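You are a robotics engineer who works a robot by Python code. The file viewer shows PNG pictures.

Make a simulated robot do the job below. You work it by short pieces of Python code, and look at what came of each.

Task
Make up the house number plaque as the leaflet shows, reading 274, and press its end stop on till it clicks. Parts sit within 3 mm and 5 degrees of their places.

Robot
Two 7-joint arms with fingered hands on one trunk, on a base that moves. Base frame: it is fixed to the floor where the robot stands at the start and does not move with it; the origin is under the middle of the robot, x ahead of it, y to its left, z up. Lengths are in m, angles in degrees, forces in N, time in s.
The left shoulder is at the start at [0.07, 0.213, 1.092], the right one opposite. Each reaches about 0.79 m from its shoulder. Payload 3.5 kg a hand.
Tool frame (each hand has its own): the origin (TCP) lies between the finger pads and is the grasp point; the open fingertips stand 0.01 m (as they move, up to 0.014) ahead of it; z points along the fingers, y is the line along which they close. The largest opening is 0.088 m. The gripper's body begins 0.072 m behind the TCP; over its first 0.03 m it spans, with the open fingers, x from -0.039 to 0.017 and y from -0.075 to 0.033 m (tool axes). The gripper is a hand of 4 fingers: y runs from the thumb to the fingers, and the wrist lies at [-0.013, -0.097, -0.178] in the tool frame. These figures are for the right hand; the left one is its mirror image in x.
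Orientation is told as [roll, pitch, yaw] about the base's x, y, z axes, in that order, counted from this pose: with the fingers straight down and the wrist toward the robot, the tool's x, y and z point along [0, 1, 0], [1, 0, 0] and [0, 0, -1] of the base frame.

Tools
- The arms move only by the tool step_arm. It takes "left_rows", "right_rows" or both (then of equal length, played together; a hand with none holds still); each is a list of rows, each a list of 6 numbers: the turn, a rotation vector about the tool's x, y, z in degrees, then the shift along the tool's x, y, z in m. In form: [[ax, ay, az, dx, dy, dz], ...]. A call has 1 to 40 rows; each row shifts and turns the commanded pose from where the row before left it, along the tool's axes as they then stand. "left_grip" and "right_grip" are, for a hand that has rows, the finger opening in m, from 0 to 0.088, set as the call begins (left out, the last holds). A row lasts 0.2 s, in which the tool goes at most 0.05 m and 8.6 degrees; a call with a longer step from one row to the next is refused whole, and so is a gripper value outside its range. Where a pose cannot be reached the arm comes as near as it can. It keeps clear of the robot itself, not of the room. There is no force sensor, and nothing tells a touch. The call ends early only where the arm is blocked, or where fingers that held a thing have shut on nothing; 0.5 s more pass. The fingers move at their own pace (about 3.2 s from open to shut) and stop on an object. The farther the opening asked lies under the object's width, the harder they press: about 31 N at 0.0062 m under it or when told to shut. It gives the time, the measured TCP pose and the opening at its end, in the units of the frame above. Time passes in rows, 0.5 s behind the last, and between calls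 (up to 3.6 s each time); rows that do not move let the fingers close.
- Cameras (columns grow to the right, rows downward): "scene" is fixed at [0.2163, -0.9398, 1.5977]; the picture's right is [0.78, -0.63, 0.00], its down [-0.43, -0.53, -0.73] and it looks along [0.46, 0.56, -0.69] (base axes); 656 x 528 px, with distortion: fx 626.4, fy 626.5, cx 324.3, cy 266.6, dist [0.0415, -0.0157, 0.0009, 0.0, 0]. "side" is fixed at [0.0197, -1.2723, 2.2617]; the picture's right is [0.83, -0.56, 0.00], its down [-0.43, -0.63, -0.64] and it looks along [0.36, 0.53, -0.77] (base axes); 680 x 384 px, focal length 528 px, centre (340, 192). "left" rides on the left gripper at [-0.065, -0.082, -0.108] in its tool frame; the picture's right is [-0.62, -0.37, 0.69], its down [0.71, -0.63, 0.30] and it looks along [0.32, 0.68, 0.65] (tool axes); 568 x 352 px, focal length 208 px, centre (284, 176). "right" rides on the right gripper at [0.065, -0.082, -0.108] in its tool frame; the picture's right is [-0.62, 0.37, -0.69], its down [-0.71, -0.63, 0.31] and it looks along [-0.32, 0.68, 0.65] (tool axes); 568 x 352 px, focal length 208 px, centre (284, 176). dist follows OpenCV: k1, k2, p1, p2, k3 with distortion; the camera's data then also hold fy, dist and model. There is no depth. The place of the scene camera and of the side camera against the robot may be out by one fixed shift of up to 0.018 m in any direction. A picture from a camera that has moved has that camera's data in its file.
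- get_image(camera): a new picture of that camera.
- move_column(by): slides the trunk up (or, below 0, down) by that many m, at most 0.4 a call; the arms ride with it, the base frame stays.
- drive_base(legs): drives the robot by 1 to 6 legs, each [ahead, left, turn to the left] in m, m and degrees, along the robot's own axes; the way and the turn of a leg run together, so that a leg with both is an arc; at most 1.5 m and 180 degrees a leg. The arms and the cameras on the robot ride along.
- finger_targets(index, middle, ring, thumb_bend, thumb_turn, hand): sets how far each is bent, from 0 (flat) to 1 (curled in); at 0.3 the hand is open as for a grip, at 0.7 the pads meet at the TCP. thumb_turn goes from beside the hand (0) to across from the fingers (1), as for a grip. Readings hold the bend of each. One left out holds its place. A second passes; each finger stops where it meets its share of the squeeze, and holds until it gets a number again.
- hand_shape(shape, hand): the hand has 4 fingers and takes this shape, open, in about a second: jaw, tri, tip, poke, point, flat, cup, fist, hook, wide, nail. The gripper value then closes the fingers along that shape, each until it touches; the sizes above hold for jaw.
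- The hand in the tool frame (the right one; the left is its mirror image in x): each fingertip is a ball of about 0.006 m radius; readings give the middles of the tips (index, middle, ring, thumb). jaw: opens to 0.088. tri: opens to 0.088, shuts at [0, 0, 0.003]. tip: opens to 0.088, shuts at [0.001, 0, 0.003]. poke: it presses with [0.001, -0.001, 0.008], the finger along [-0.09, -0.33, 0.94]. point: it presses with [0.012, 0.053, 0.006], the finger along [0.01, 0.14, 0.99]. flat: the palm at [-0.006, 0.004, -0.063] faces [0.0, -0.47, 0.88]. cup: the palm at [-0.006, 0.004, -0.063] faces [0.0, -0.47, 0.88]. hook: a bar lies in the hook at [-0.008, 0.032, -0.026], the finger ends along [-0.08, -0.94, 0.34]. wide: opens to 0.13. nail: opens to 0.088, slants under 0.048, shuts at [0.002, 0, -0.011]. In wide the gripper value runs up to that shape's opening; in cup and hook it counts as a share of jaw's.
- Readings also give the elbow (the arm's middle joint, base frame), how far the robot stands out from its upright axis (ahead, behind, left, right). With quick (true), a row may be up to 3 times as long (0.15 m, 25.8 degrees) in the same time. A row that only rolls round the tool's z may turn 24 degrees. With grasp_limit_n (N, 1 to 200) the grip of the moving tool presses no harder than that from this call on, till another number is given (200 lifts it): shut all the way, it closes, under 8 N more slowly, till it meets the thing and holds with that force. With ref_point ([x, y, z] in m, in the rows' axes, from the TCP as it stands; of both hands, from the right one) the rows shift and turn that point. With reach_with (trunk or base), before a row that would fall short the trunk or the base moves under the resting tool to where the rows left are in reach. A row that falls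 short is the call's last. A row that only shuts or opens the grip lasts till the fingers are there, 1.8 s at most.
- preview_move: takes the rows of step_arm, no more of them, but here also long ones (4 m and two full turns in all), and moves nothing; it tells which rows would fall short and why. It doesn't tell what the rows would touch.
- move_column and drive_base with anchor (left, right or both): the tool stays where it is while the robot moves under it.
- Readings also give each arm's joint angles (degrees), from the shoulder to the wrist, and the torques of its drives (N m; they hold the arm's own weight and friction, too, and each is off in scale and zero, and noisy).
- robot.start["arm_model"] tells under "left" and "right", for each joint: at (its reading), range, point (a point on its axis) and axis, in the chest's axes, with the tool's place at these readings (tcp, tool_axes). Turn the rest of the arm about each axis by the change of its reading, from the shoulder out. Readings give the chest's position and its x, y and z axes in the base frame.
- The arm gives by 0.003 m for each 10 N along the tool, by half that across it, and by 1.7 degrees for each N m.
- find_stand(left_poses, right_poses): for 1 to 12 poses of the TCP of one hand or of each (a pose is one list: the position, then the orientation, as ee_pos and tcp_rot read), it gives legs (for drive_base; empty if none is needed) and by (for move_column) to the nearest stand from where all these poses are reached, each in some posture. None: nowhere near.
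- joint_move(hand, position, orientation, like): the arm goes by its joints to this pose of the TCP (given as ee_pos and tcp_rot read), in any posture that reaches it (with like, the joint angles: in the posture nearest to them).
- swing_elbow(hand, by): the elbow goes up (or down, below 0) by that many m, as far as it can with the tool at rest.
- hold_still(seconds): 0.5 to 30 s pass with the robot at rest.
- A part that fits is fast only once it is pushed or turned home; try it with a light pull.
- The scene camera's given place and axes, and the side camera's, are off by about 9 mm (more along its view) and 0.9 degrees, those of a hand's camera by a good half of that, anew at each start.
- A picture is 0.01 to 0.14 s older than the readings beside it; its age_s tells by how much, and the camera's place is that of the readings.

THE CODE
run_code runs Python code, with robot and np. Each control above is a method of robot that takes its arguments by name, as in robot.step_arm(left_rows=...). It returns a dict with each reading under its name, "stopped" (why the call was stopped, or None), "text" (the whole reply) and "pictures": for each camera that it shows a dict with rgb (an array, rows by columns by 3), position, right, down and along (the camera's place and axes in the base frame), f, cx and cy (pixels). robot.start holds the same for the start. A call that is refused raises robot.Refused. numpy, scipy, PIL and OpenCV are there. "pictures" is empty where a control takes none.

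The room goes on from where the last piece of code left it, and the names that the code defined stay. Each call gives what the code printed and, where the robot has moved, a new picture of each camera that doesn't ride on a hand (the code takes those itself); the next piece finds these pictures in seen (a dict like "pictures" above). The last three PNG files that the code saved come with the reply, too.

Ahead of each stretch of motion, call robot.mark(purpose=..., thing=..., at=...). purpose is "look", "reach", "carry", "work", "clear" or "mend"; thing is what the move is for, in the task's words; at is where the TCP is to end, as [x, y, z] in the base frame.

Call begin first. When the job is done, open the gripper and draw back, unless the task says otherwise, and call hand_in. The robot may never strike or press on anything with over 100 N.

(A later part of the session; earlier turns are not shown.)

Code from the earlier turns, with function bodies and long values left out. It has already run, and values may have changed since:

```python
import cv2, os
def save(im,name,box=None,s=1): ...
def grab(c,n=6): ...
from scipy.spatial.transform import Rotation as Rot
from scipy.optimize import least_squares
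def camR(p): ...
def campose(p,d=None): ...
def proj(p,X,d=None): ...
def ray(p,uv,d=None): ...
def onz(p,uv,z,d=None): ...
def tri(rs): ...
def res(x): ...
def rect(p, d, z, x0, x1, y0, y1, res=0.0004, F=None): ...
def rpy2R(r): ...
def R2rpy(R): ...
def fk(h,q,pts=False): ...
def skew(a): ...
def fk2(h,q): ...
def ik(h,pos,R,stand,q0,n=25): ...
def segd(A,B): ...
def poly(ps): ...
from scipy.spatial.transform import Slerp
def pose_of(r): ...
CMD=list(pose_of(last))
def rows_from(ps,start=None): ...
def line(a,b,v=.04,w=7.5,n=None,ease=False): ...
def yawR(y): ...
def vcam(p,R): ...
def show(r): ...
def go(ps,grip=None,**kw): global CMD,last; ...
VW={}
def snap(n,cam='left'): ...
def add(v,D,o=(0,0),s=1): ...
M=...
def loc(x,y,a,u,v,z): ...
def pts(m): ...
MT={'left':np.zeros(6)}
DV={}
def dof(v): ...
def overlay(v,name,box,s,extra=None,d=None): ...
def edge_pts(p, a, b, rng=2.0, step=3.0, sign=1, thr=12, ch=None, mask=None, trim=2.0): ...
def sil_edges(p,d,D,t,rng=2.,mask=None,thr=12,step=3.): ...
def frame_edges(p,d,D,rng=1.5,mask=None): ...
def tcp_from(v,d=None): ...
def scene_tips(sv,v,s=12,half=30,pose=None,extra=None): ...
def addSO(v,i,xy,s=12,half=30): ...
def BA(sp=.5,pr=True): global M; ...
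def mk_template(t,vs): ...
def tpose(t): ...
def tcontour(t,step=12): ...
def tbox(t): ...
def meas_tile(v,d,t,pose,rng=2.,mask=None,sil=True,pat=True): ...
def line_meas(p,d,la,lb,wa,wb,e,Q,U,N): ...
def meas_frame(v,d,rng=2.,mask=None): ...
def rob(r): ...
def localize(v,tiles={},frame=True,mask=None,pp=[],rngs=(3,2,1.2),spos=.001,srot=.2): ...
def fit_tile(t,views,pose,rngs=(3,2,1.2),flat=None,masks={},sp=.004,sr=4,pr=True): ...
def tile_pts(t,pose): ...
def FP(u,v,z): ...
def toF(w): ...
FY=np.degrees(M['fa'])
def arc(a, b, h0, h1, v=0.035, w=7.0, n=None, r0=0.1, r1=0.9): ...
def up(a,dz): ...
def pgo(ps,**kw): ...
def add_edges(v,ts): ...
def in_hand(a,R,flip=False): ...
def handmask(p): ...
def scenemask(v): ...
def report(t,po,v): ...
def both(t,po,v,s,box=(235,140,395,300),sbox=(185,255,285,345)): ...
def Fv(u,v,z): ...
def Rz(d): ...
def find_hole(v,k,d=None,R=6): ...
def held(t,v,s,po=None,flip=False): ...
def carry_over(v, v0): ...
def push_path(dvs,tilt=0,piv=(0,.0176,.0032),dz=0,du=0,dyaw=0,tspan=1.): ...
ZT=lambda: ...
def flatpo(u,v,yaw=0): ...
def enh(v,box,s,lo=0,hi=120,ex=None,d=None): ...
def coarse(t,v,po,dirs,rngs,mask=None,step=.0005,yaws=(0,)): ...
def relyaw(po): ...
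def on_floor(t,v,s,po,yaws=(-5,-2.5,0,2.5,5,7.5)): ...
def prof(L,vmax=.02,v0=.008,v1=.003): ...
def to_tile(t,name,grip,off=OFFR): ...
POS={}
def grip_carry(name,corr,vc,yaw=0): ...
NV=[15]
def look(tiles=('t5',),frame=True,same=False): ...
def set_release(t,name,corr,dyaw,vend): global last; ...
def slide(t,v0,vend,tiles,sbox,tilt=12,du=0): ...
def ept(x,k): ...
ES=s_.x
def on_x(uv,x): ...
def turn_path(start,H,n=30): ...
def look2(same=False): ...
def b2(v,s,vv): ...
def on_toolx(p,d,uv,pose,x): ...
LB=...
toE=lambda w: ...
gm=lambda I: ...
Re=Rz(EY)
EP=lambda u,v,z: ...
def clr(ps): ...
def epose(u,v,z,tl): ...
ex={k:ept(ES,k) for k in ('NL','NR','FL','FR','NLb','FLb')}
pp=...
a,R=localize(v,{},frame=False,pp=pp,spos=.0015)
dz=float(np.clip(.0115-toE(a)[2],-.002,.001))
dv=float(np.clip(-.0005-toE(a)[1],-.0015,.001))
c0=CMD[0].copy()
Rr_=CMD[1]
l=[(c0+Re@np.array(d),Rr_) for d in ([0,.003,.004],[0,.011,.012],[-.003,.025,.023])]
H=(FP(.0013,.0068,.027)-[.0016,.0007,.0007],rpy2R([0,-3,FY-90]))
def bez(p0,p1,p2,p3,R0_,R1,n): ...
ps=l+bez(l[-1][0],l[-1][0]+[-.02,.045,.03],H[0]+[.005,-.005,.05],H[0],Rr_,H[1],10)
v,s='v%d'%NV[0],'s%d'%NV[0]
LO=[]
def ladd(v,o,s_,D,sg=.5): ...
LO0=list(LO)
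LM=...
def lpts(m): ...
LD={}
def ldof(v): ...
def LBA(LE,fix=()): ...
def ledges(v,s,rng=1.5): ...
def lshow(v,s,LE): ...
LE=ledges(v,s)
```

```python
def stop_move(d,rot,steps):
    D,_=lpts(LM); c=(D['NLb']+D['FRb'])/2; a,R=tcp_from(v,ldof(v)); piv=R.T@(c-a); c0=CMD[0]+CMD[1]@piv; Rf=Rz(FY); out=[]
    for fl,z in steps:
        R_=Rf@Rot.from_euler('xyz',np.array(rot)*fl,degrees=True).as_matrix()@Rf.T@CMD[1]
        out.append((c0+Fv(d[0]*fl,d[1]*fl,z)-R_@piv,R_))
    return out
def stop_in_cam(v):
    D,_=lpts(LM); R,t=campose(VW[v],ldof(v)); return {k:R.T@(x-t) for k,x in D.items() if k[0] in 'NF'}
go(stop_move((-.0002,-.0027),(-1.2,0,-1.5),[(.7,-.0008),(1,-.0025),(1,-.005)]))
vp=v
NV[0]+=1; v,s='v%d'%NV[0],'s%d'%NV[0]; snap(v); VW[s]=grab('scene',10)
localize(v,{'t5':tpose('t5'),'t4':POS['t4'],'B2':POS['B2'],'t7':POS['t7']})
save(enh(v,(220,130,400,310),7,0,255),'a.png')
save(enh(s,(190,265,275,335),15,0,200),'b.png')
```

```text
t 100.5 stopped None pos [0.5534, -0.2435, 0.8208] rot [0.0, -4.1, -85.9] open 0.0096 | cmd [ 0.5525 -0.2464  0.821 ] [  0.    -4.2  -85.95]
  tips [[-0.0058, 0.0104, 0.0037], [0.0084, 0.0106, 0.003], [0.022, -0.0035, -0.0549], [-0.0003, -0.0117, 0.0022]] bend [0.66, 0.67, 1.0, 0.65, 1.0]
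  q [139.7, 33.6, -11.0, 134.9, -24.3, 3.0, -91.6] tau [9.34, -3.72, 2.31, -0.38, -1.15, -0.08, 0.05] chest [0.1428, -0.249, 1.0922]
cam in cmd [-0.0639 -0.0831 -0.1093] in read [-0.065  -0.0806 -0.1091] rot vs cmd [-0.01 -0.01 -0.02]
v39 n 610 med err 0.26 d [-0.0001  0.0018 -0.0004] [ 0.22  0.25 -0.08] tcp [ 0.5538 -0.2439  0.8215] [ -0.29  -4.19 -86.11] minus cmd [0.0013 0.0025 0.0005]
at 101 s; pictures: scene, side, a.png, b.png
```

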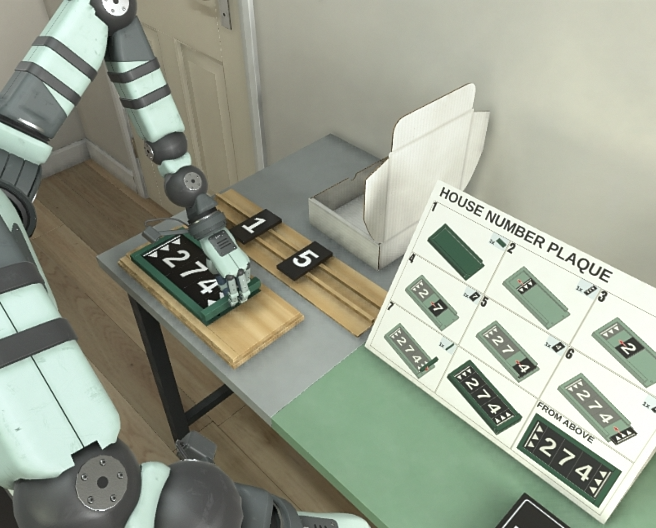

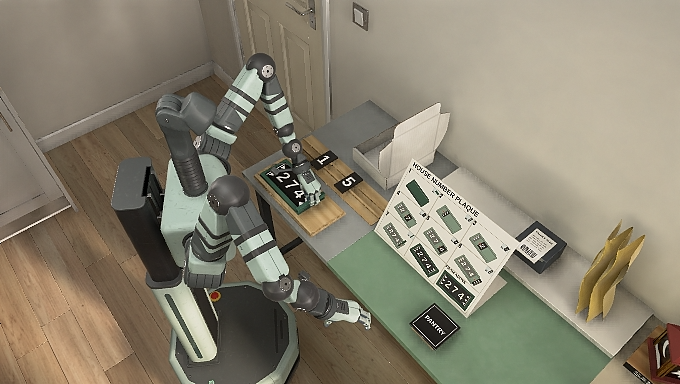

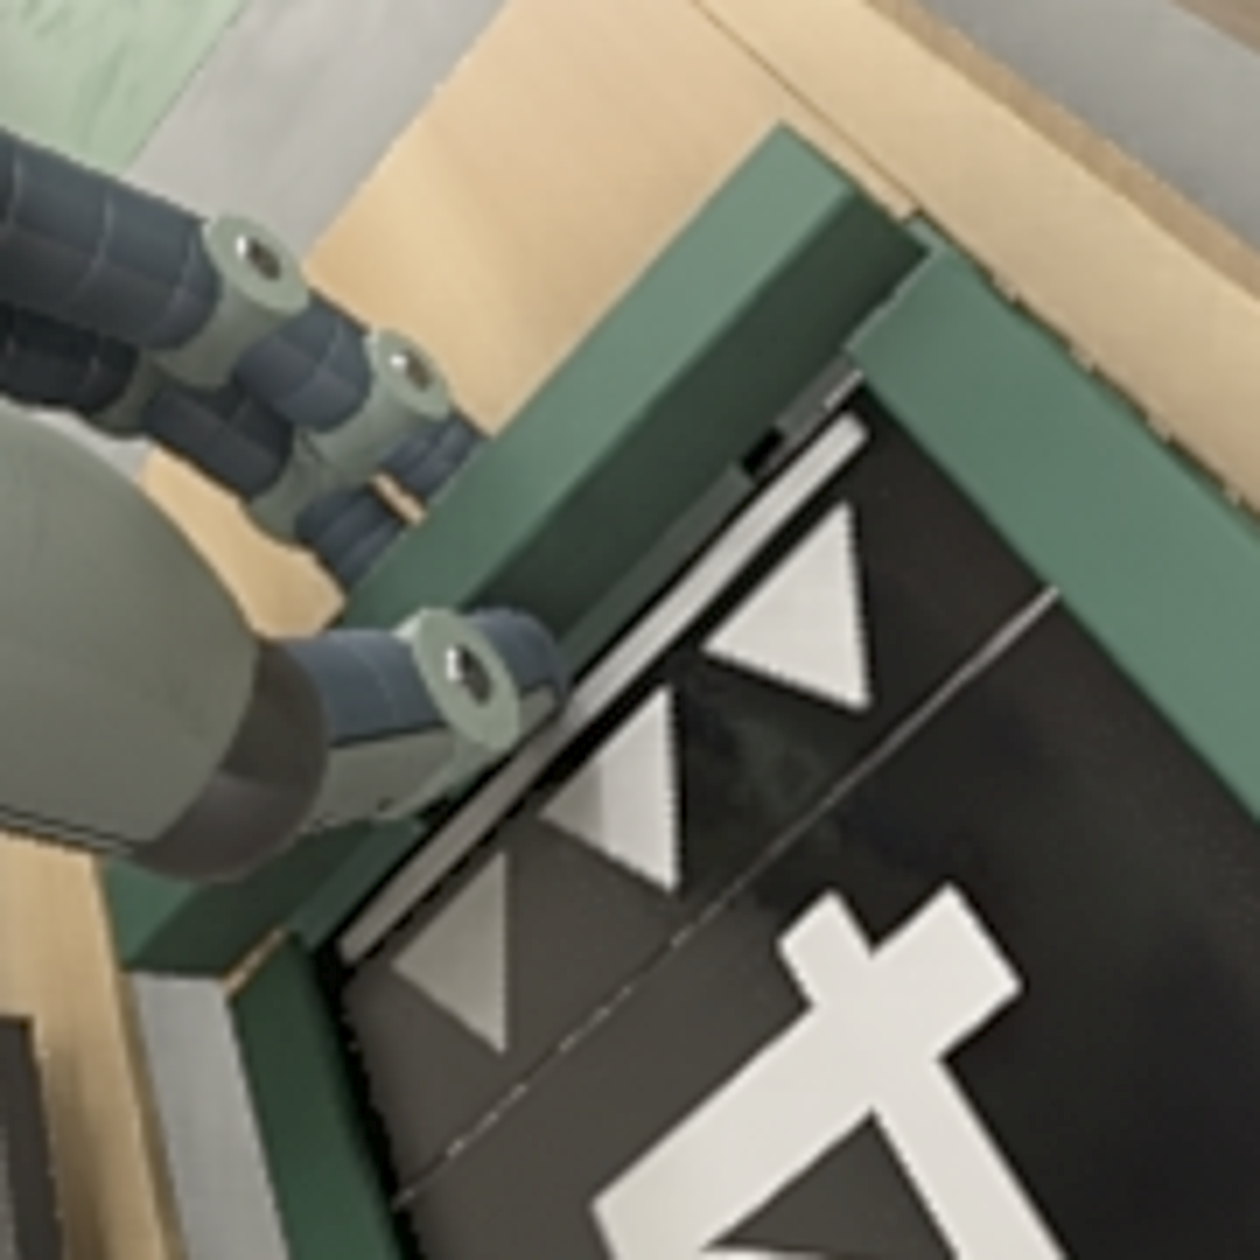

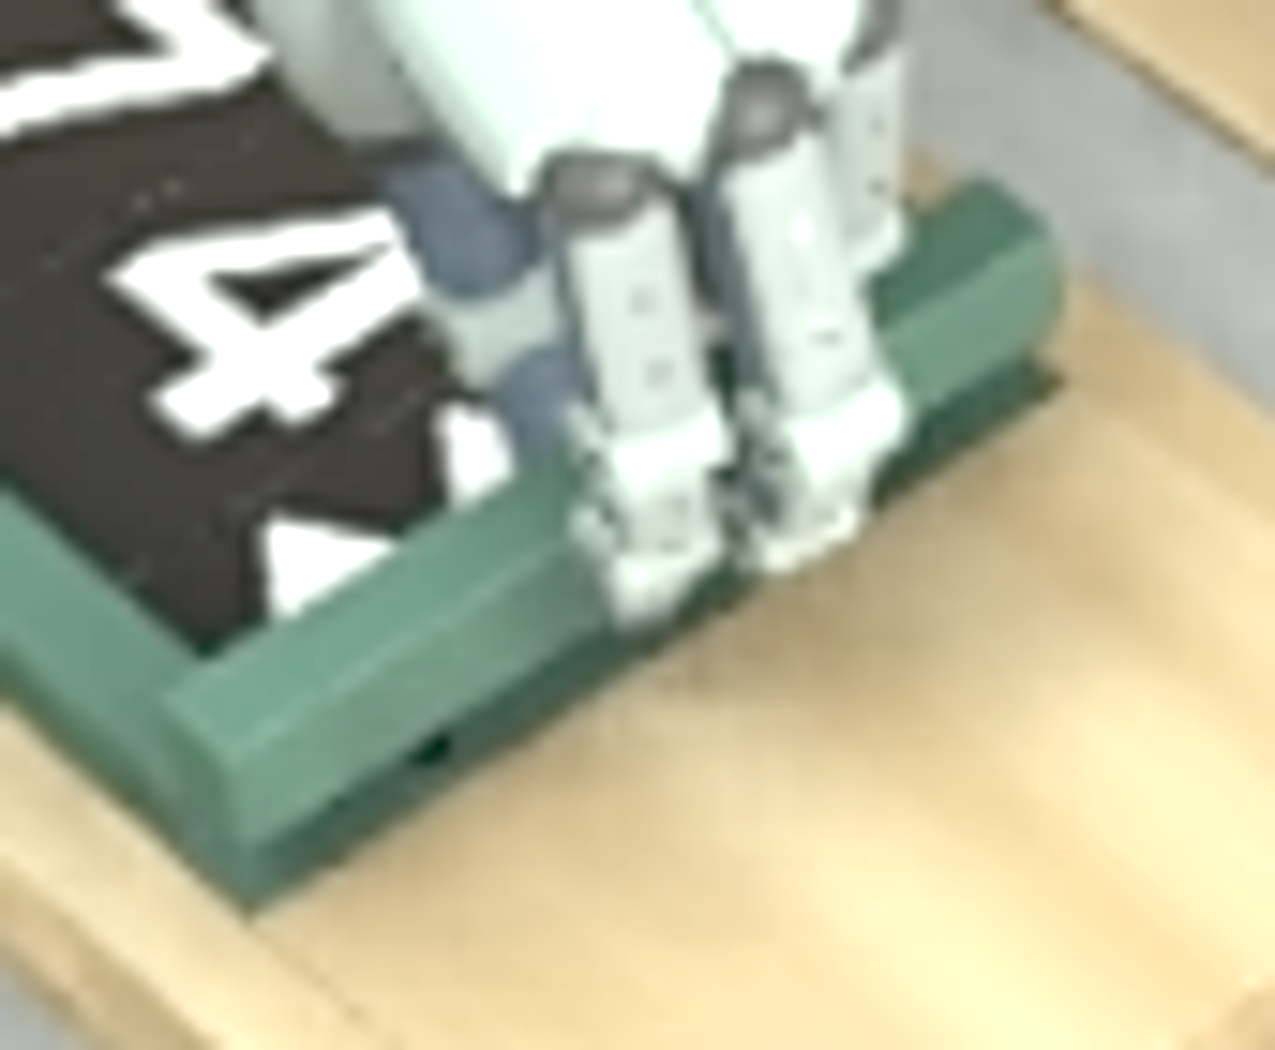

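```python
LO[:]=list(LO0)
ladd('v39',(220,130),7,dict(fN=(917,212),rNi=(846,349),rNo=(944,247),rFo=(227,1003),rFi=(291,928)),.7)
ladd('v39',(220,130),7,dict(hN=(759,448)),1.4)
ladd('v39',(220,130),7,dict(NR=(781,122),NL=(855,188),NLb=(932,254),FL=(123,965),FLb=(222,978),FR=(104,872)),.8)
ladd('s39',(190,265),15,dict(NL=(160,703),NR=(230,757),NRb=(243,855),FL=(982,174),FR=(1058,228),FRb=(1064,315)),.4)
LBA([]); LE=ledges(v,s); LBA(LE); LE=ledges(v,s); LBA(LE); lshow(v,s,LE)
```

```text
cost 22.4 u=0.94(0.92) v=8.22(0.96) z=-0.65(1.16) a=0.10(0.17) uh=29.93(0.13) vh=7.27(0.28) W=59.50(0.24) ve=8.21(0.19) h=11.94(0.24) wi=46.40(0.23) ww=50.81(0.46) su=0.97(0.28) sv=-0.80(0.47) sz=10.40(0.60) rx=-0.03(1.81) ry=-0.57(0.31) rz=-0.49(0.29) L=59.41(0.28) B=6.36(0.26) H=14.65(0.60)
pegs vs holes mm [ 1.0523 -0.5553  2.0976] [ 1.0472 -1.0627  2.6979]
cost 50.0 u=1.07(0.92) v=8.27(0.94) z=-0.56(1.13) a=-0.00(0.14) uh=29.91(0.13) vh=7.54(0.23) W=59.55(0.21) ve=8.23(0.19) h=12.04(0.23) wi=46.03(0.18) ww=50.75(0.45) su=0.61(0.17) sv=-0.62(0.26) sz=10.01(0.31) rx=-0.17(0.89) ry=-0.23(0.20) rz=-0.31(0.17) L=59.79(0.18) B=6.48(0.12) H=15.39(0.28)
pegs vs holes mm [ 0.6472 -0.4802  1.8866] [ 0.6459 -0.8002  2.1248]
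cost 50.4 u=1.09(0.92) v=8.30(0.94) z=-0.48(1.13) a=-0.03(0.14) uh=29.90(0.13) vh=7.54(0.22) W=59.54(0.20) ve=8.23(0.19) h=12.03(0.23) wi=45.97(0.18) ww=50.73(0.45) su=0.66(0.18) sv=-0.60(0.26) sz=10.01(0.31) rx=-0.25(0.87) ry=-0.20(0.20) rz=-0.29(0.17) L=59.78(0.18) B=6.46(0.12) H=15.40(0.28)
pegs vs holes mm [ 0.689  -0.4861  1.8991] [ 0.6878 -0.7851  2.1114]
at 101 s; pictures: a.png, s.png
```

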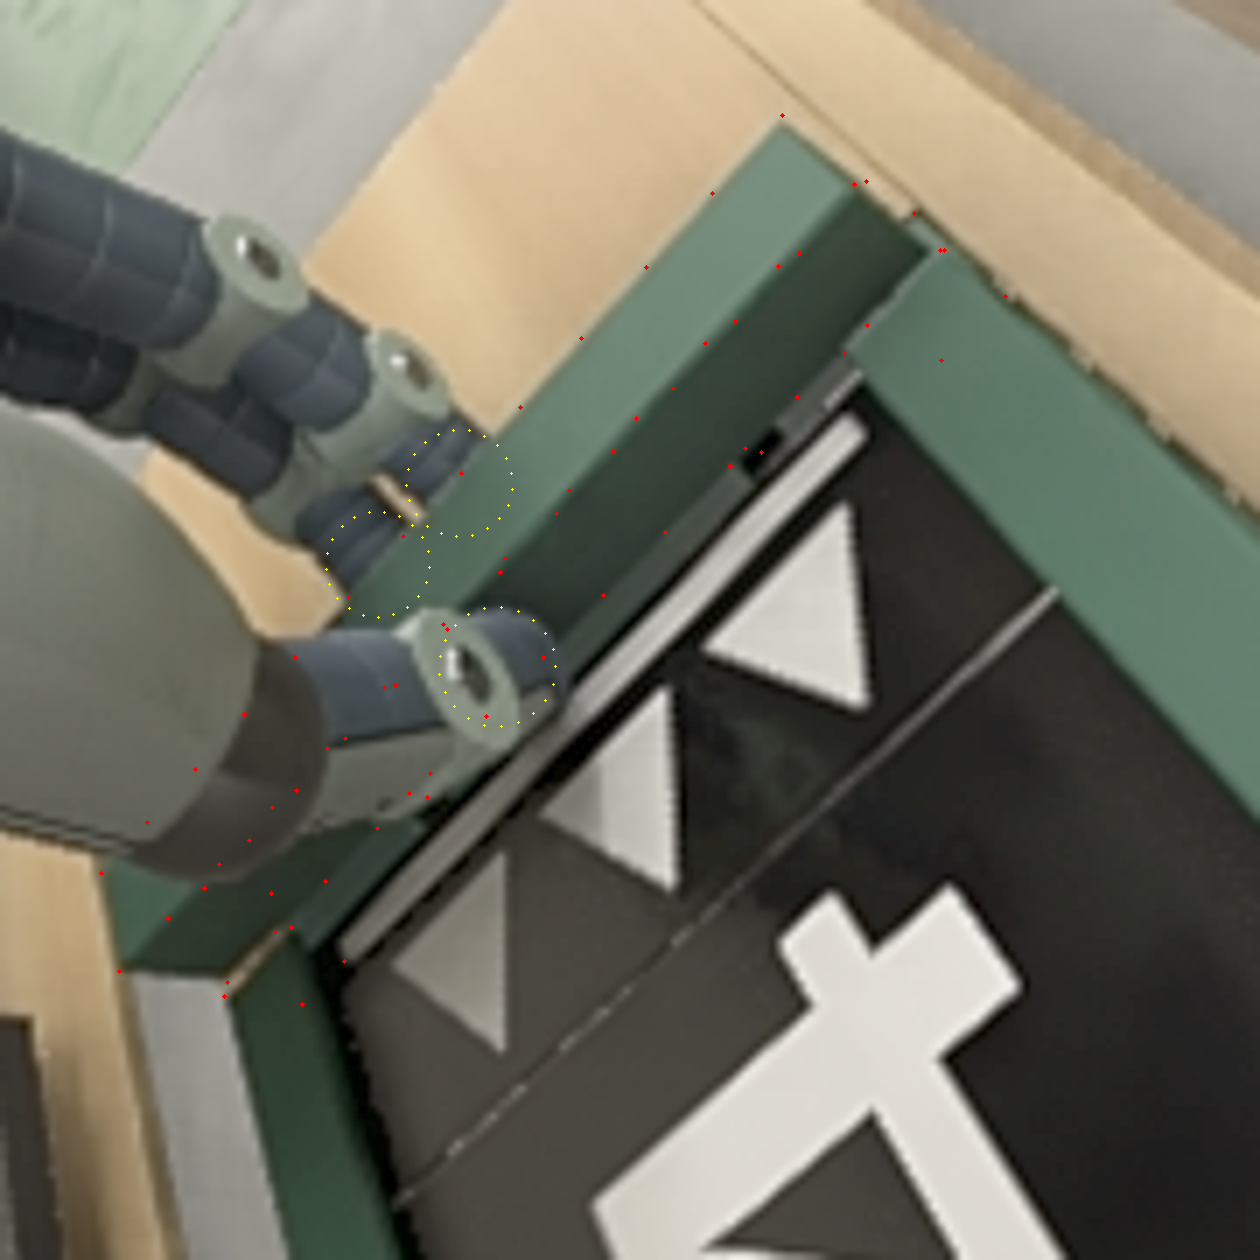

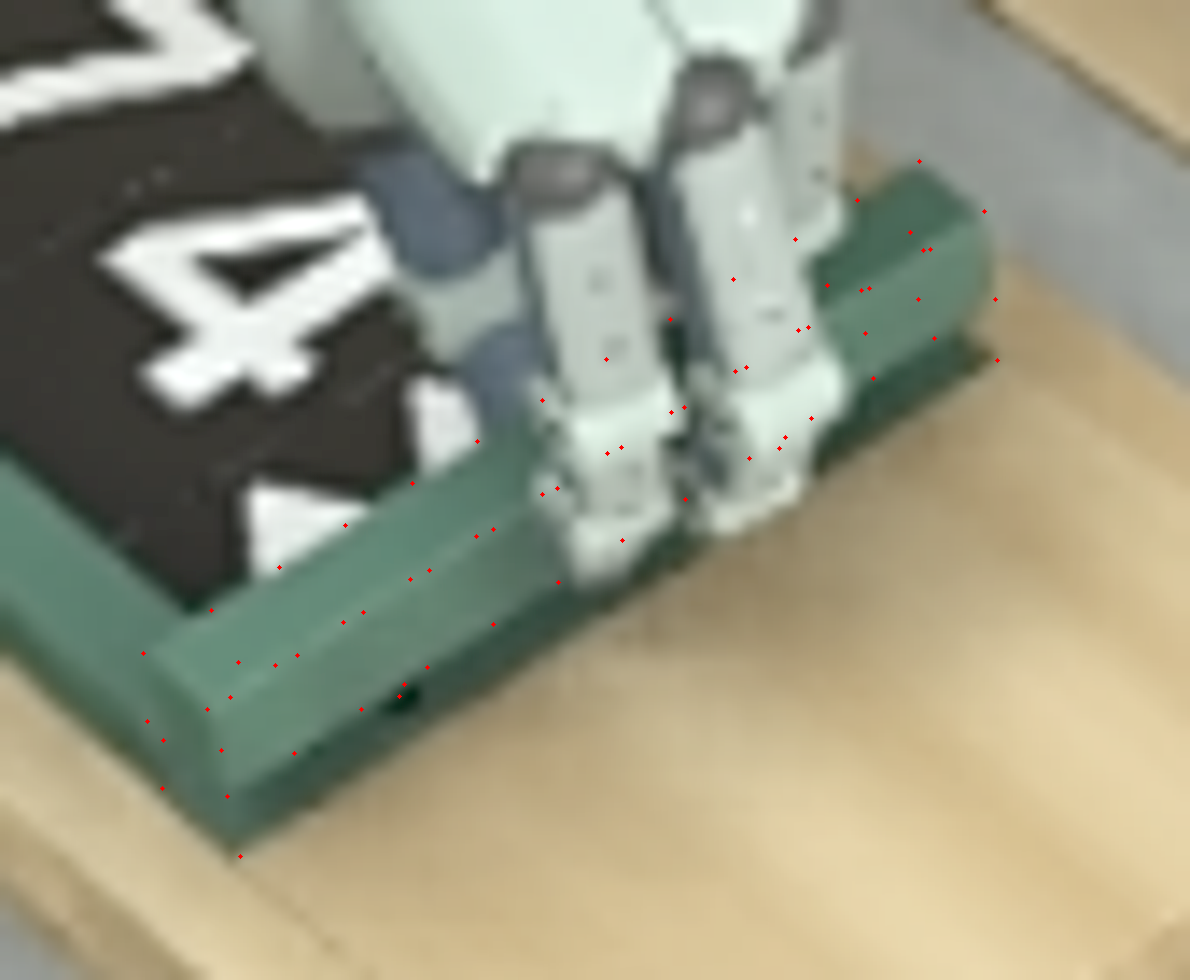

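```python
go(stop_move((-.0007,.0006),(0,0,.3),[(1,-.001),(1,-.0025),(1,-.004),(1,-.0055)]))
vp=v
NV[0]+=1; v,s='v%d'%NV[0],'s%d'%NV[0]; snap(v); VW[s]=grab('scene',10)
localize(v,{'t5':tpose('t5'),'t4':POS['t4'],'B2':POS['B2'],'t7':POS['t7']})
save(enh(v,(220,130,400,310),7,0,255),'a.png')
save(enh(s,(190,265,275,335),15,0,200),'b.png')
```

```text
t 101.5 stopped None pos [0.552, -0.2446, 0.8175] rot [0.1, -4.2, -86.0] open 0.0095 | cmd [ 0.5518 -0.2458  0.8155] [  0.    -4.2  -85.65]
  tips [[-0.0058, 0.0104, 0.0037], [0.0084, 0.0106, 0.003], [0.022, -0.0035, -0.0549], [0.0012, -0.0119, 0.0023]] bend [0.66, 0.66, 1.0, 0.65, 1.0]
  q [139.0, 33.9, -10.8, 134.8, -24.5, 3.4, -92.1] tau [7.94, -4.03, 1.41, -0.4, -0.68, -0.12, 0.02] chest [0.1414, -0.2489, 1.0928]
cam in cmd [-0.0632 -0.0838 -0.111 ] in read [-0.0639 -0.0823 -0.109 ] rot vs cmd [-0.05  0.15  0.34]
v40 n 636 med err 0.26 d [-0.0009  0.0013 -0.0016] [ 0.5   0.35 -0.29] tcp [ 0.5525 -0.2432  0.8194] [ -0.41  -4.41 -86.26] minus cmd [0.0008 0.0026 0.0039]
at 102 s; pictures: scene, side, a.png, b.png
```

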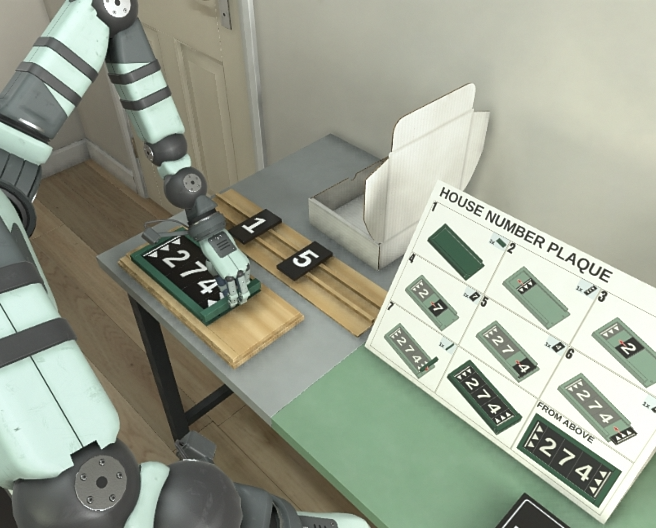

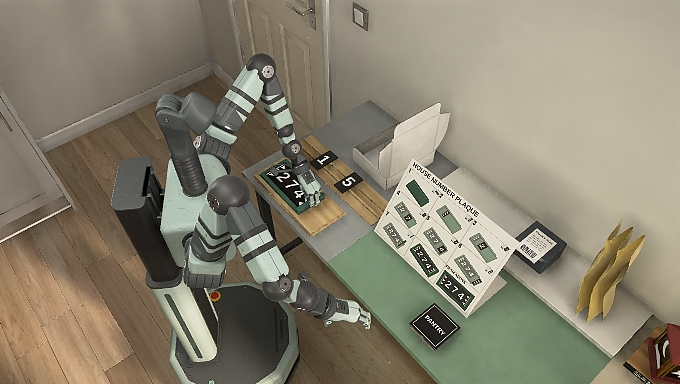

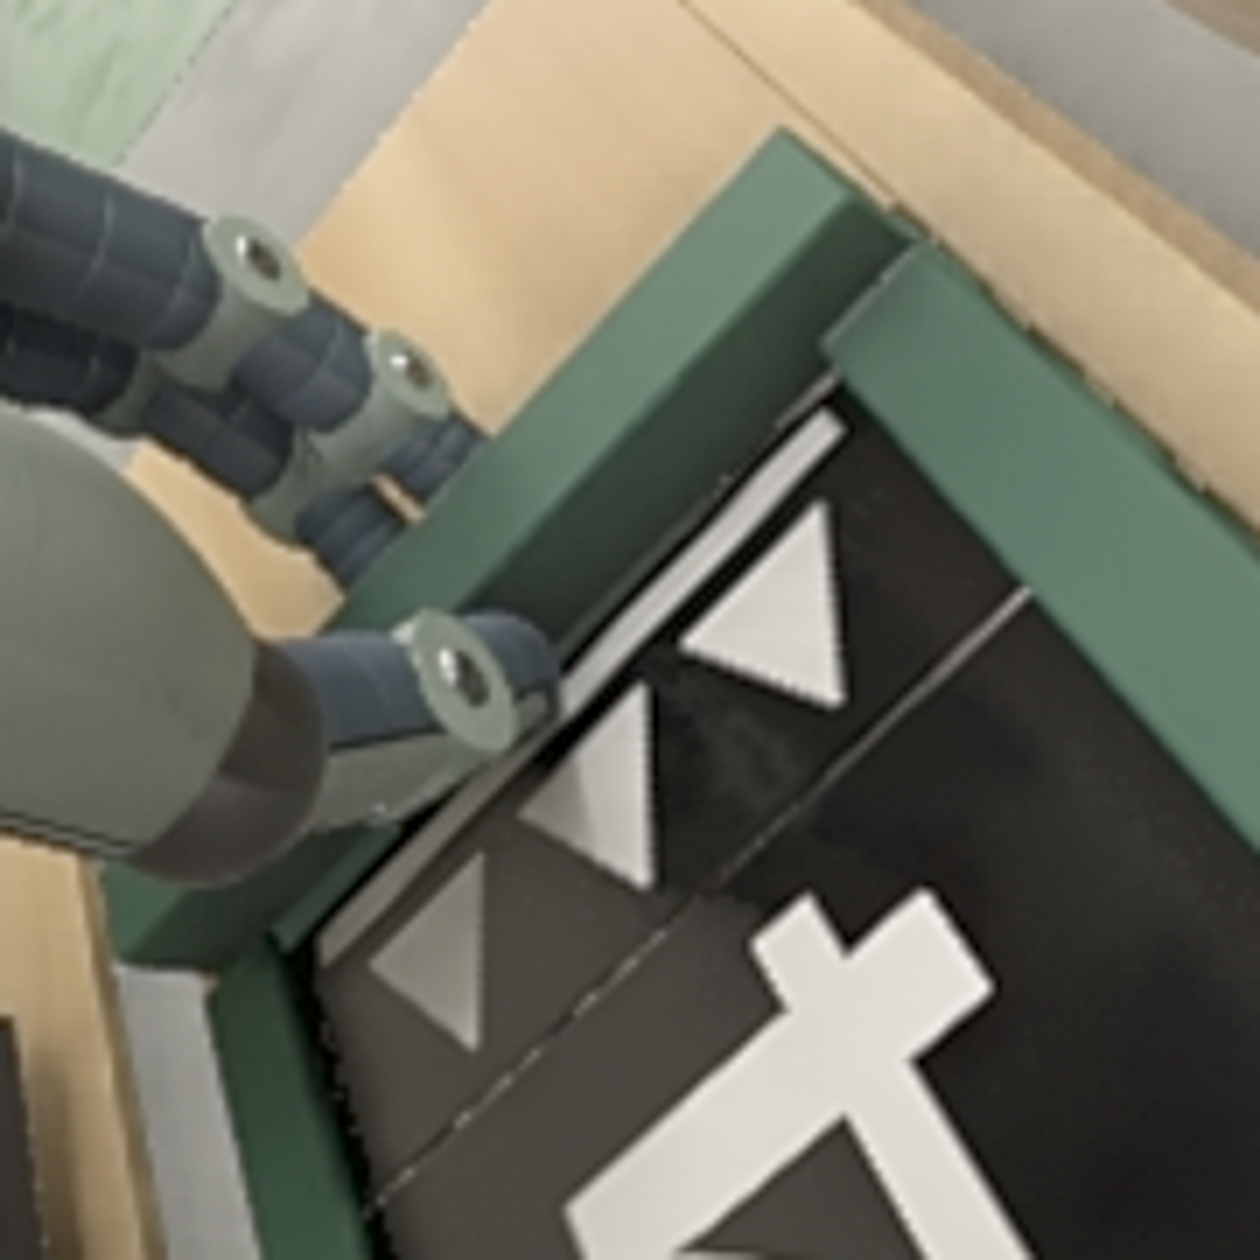

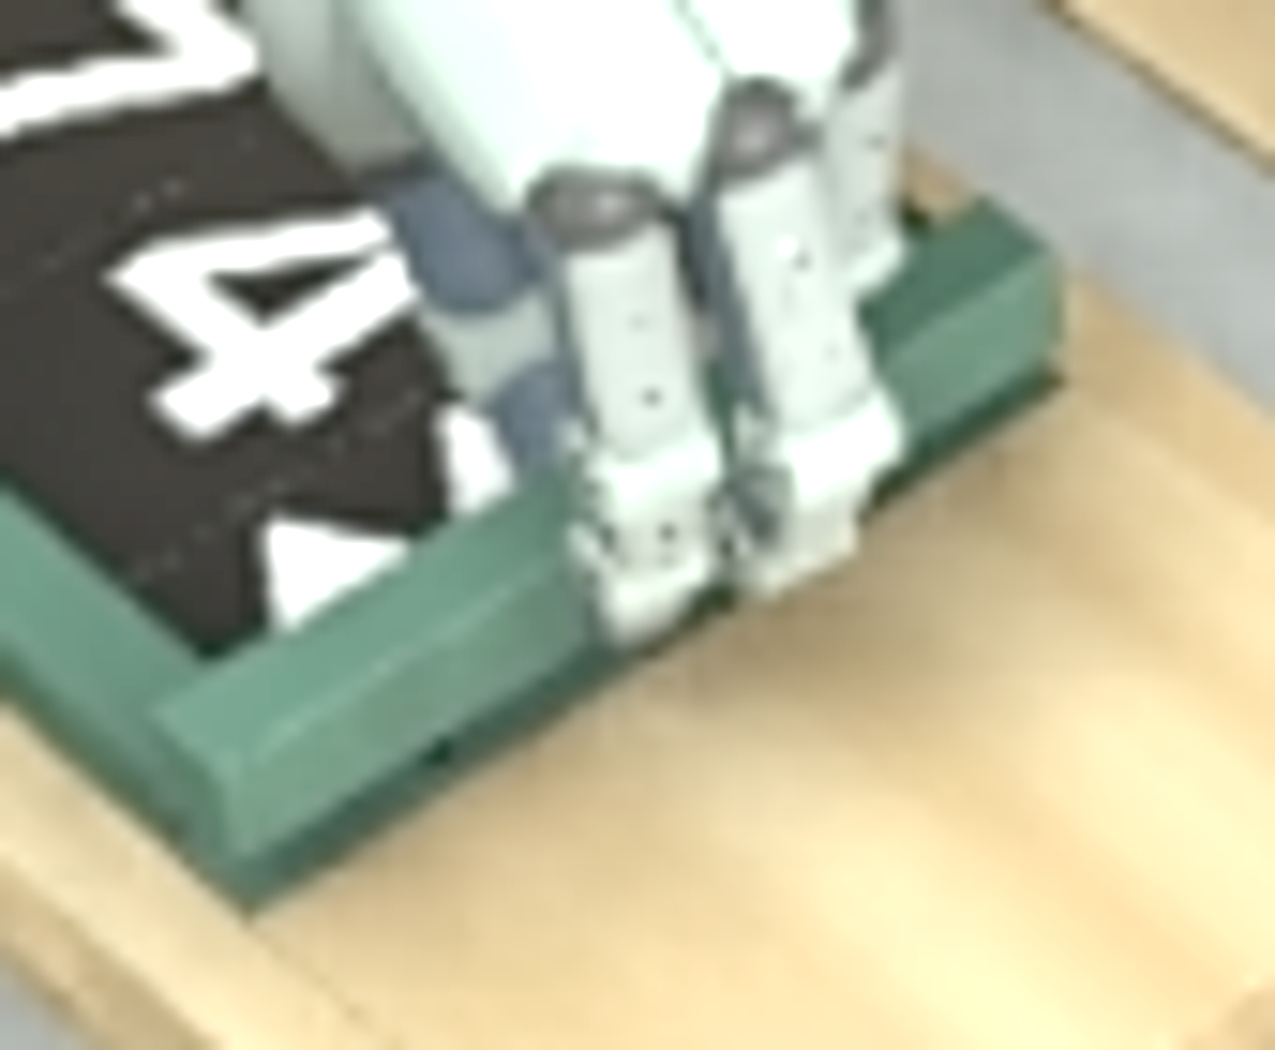

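```python
LO[:]=list(LO0)
ladd('v39',(220,130),7,dict(fN=(917,212),rNi=(846,349),rNo=(944,247),rFo=(227,1003),rFi=(291,928)),.7)
LO0=list(LO)
ladd('v40',(220,130),7,dict(fN=(898,207),rNi=(823,345),rNo=(921,242),rFo=(205,1000),rFi=(268,926)),.7)
ladd('v40',(220,130),7,dict(NR=(781,125),NL=(855,191),FL=(121,961),FLb=(220,974),FR=(103,868)),.8)
ladd('s40',(190,265),15,dict(NL=(151,711),NR=(222,768),NRb=(235,864),FL=(985,193),FR=(1056,246),FRb=(1062,335)),.4)
FIX=('L','B','H')
LBA([],FIX); LE=[e for e in ledges(v,s) if e[1:3]!=('NLb','FLb')]; LBA(LE,FIX); LE=[e for e in ledges(v,s) if e[1:3]!=('NLb','FLb')]; LBA(LE,FIX); lshow(v,s,LE)
a,R=tcp_from(v,ldof(v)); print(a-CMD[0]); a,R=tcp_from('v39',ldof('v39')); print(a-VW['v39']['cmd'][0])
```

```text
cost 24.0 u=1.07(0.84) v=8.32(0.88) z=-1.04(1.00) a=0.08(0.16) uh=29.98(0.13) vh=7.30(0.27) W=59.67(0.20) ve=8.20(0.20) h=12.04(0.24) wi=46.46(0.21) ww=50.94(0.45) su=0.31(0.29) sv=-0.31(0.53) sz=7.69(0.40) rx=0.30(1.87) ry=-0.27(0.30) rz=-1.20(0.30)
pegs vs holes mm [ 0.3556  0.3643 -0.4524] [ 0.3417 -0.8958 -0.1674]
cost 55.4 u=0.97(0.83) v=8.53(0.87) z=-0.28(0.92) a=0.00(0.13) uh=29.89(0.12) vh=7.49(0.22) W=59.50(0.15) ve=8.15(0.19) h=12.11(0.22) wi=46.01(0.15) ww=50.73(0.44) su=-0.05(0.17) sv=-0.37(0.28) sz=7.52(0.26) rx=0.26(0.81) ry=-0.06(0.19) rz=-1.19(0.18)
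pegs vs holes mm [-0.0316  0.2896 -0.5097] [-0.0446 -0.9552 -0.4463]
cost 51.7 u=0.99(0.83) v=8.59(0.87) z=-0.15(0.92) a=-0.04(0.13) uh=29.87(0.12) vh=7.50(0.22) W=59.47(0.15) ve=8.15(0.19) h=12.09(0.22) wi=45.92(0.14) ww=50.68(0.43) su=-0.04(0.17) sv=-0.37(0.28) sz=7.45(0.26) rx=0.45(0.81) ry=-0.02(0.19) rz=-1.17(0.18)
pegs vs holes mm [-0.0274  0.3048 -0.5601] [-0.0398 -0.912  -0.5437]
[0.002  0.0026 0.0036]
[0.0024 0.0027 0.0005]
at 102 s; pictures: a.png, s.png
```

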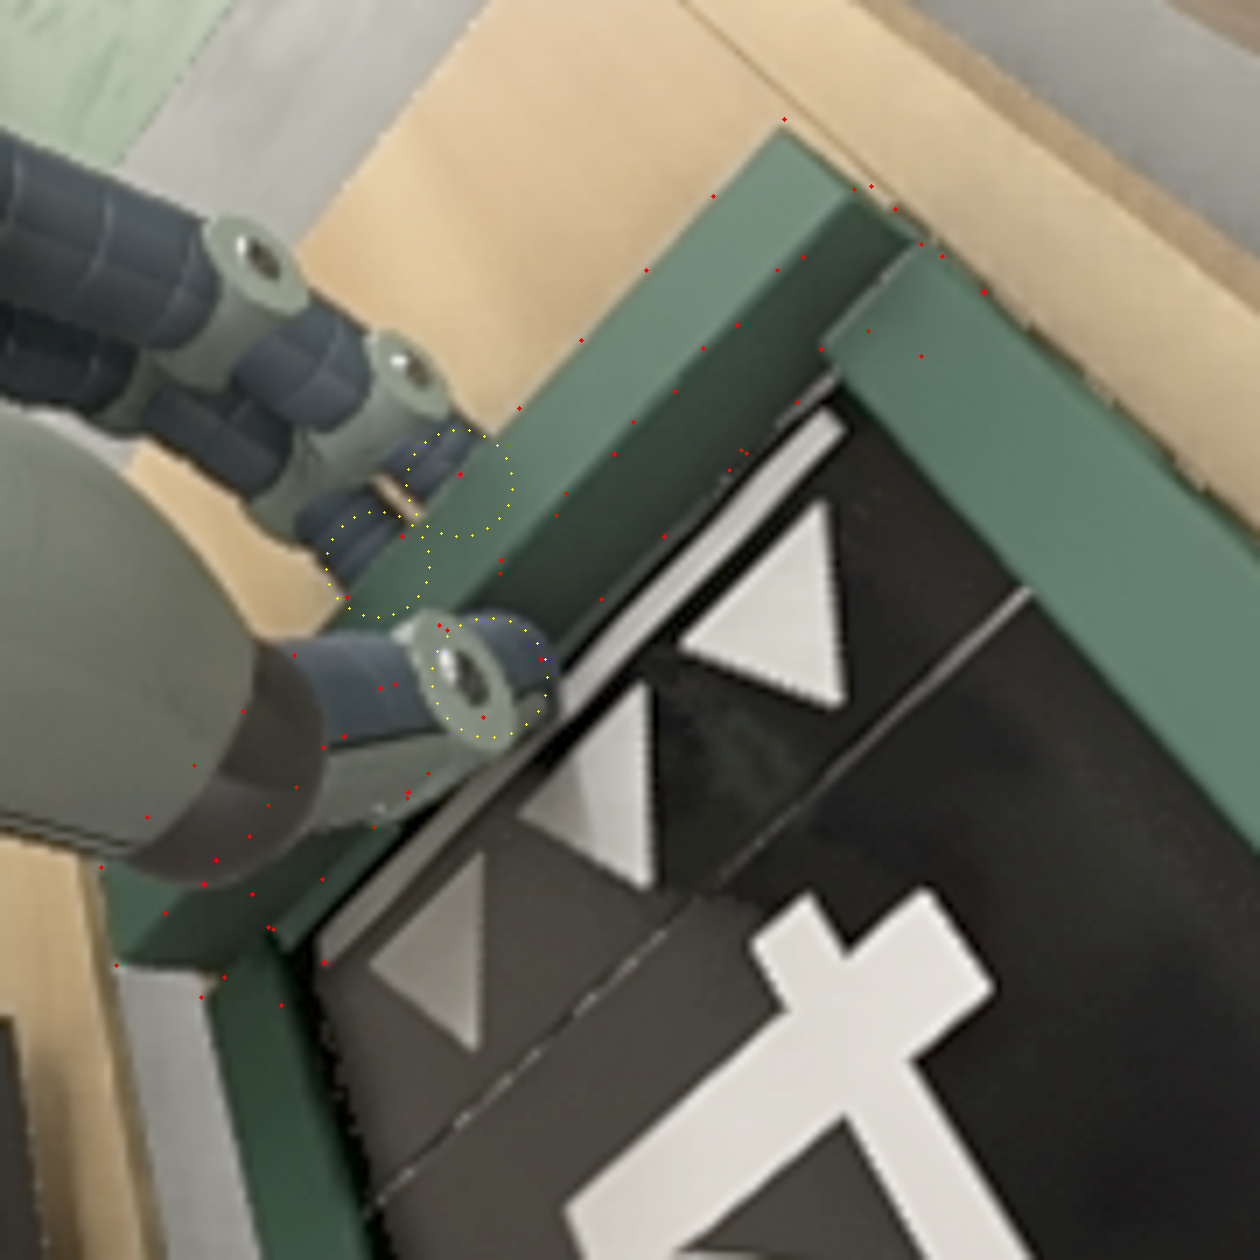

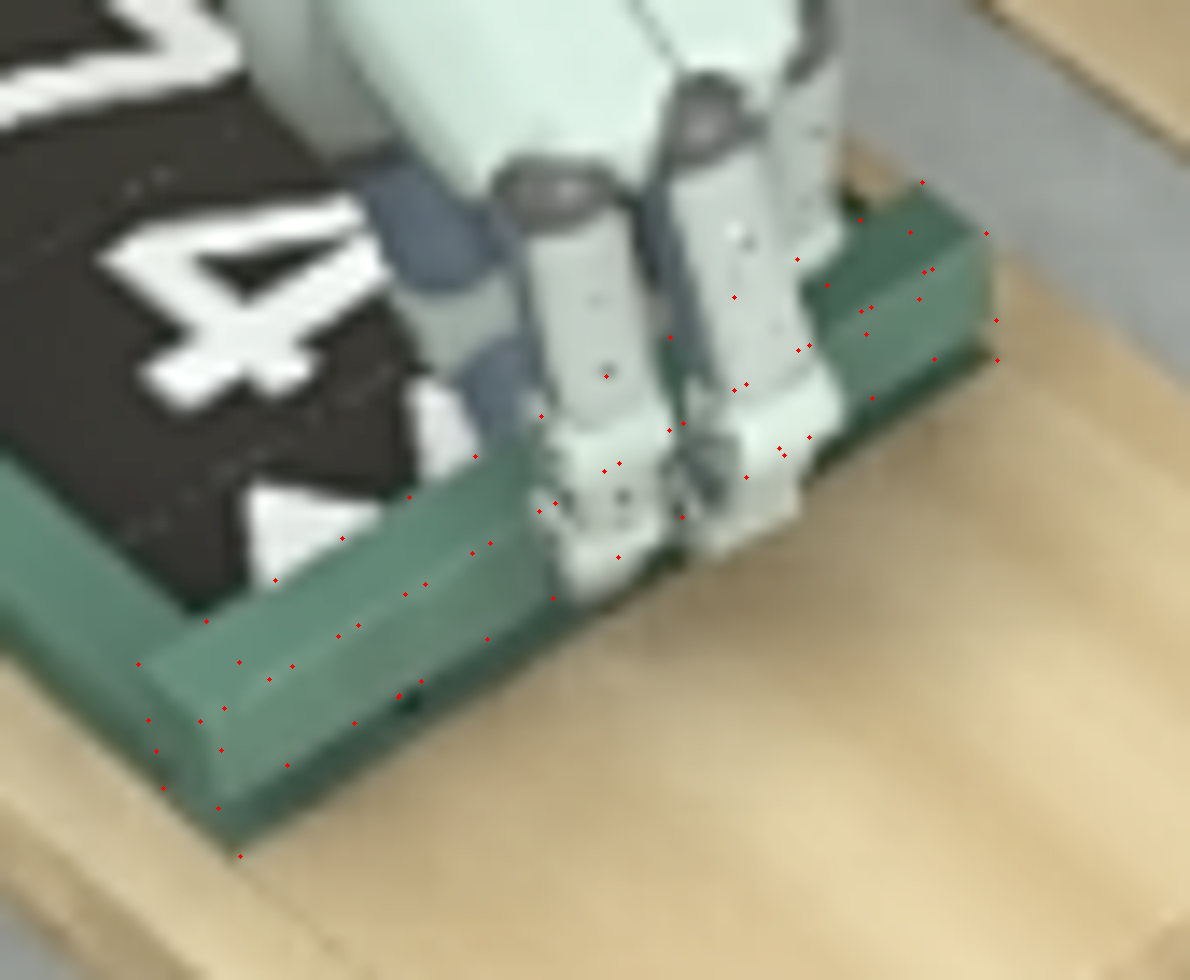

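```python
robot.mark(purpose='work',thing='end stop',at=[float(x) for x in FP(.001,.008,.016)])
def track(vp,sp,v,s):
    # carry picked points over by local image alignment
    new=[]
    for w0,w1,r_ in ((vp,v,6),(sp,s,3)):
        A=cv2.resize(VW[w0]['rgb'],None,fx=8,fy=8,interpolation=cv2.INTER_CUBIC); B=cv2.resize(VW[w1]['rgb'],None,fx=8,fy=8,interpolation=cv2.INTER_CUBIC)
        for (w,k,uv,sg) in LO:
            if w!=w0: continue
            x,y=np.round(uv*8).astype(int); h=r_*8; m=h+40
            c=cv2.matchTemplate(B[y-m:y+m,x-m:x+m],A[y-h:y+h,x-h:x+h],cv2.TM_SQDIFF); j,i=np.unravel_index(c.argmin(),c.shape)
            new.append((w1,k,uv+(np.array([i,j])-40)/8,sg))
    return new
def remeasure():
    global v,s
    vp,sp=v,s
    NV[0]+=1; v,s='v%d'%NV[0],'s%d'%NV[0]; snap(v); VW[s]=grab('scene',10)
    localize(v,{'t5':tpose('t5'),'t4':POS['t4'],'B2':POS['B2'],'t7':POS['t7']})
    LO[:]=LO0+track(vp,sp,v,s)
    LBA([],FIX)
    for i in range(2): LE=[e for e in ledges(v,s) if e[1:3]!=('NLb','FLb') and not(e[0]==s and e[1] in('fN','NRb'))]; LBA(LE,FIX)
    lshow(v,s,LE); a,R=tcp_from(v,ldof(v)); print('tcp - cmd',a-CMD[0])
go(stop_move((0,.0002),(0,0,.9),[(.3,.002),(1,.002)]))
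remeasure()
```

```text
t 102.1 stopped None pos [0.5525, -0.2442, 0.8176] rot [-0.1, -4.0, -84.9] open 0.0095 | cmd [ 0.5518 -0.2456  0.8175] [  0.    -4.2  -84.75]
  tips [[-0.0058, 0.0104, 0.0037], [0.0084, 0.0106, 0.003], [0.022, -0.0035, -0.0549], [0.0012, -0.0119, 0.0023]] bend [0.66, 0.66, 1.0, 0.65, 1.0]
  q [139.2, 33.9, -10.9, 135.2, -24.3, 4.1, -91.4] tau [10.16, -3.64, 1.68, 0.06, -0.95, -0.02, 0.09] chest [0.1419, -0.2491, 1.0926]
cam in cmd [-0.0622 -0.0844 -0.1092] in read [-0.0635 -0.0833 -0.1086] rot vs cmd [0.06 0.04 0.15]
v41 n 636 med err 0.27 d [-0.001   0.0009 -0.0014] [ 0.69  0.34 -0.16] tcp [ 0.5531 -0.2429  0.8195] [ -0.49  -4.38 -85.38] minus cmd [0.0014 0.0028 0.002 ]
cost 26.3 u=1.08(0.84) v=8.39(0.88) z=-0.97(1.00) a=0.14(0.16) uh=29.97(0.13) vh=7.30(0.27) W=59.63(0.20) ve=8.19(0.20) h=12.03(0.24) wi=46.44(0.21) ww=50.91(0.45) su=0.70(0.30) sv=0.11(0.54) sz=7.61(0.41) rx=0.31(1.93) ry=-0.11(0.31) rz=-0.78(0.31)
pegs vs holes mm [ 0.7175  0.5622 -0.441 ] [ 0.7119 -0.2502 -0.3307]
cost 54.1 u=1.02(0.83) v=8.57(0.87) z=-0.31(0.93) a=0.04(0.14) uh=29.90(0.12) vh=7.35(0.27) W=59.51(0.15) ve=8.18(0.19) h=12.08(0.23) wi=46.03(0.15) ww=50.74(0.44) su=0.42(0.18) sv=0.12(0.30) sz=7.59(0.30) rx=1.01(0.83) ry=-0.12(0.20) rz=-0.90(0.19)
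pegs vs holes mm [ 0.4387  0.7287 -0.4731] [ 0.4312 -0.2087 -0.3438]
cost 53.4 u=1.03(0.83) v=8.59(0.87) z=-0.23(0.93) a=0.00(0.14) uh=29.89(0.12) vh=7.35(0.27) W=59.51(0.15) ve=8.19(0.19) h=12.07(0.23) wi=45.95(0.15) ww=50.72(0.44) su=0.47(0.18) sv=0.15(0.30) sz=7.56(0.30) rx=1.07(0.84) ry=-0.13(0.20) rz=-0.83(0.19)
pegs vs holes mm [ 0.493   0.7368 -0.5103] [ 0.4866 -0.1301 -0.3763]
tcp - cmd [0.0025 0.0028 0.0017]
at 102 s; pictures: scene, side, a.png, s.png
```

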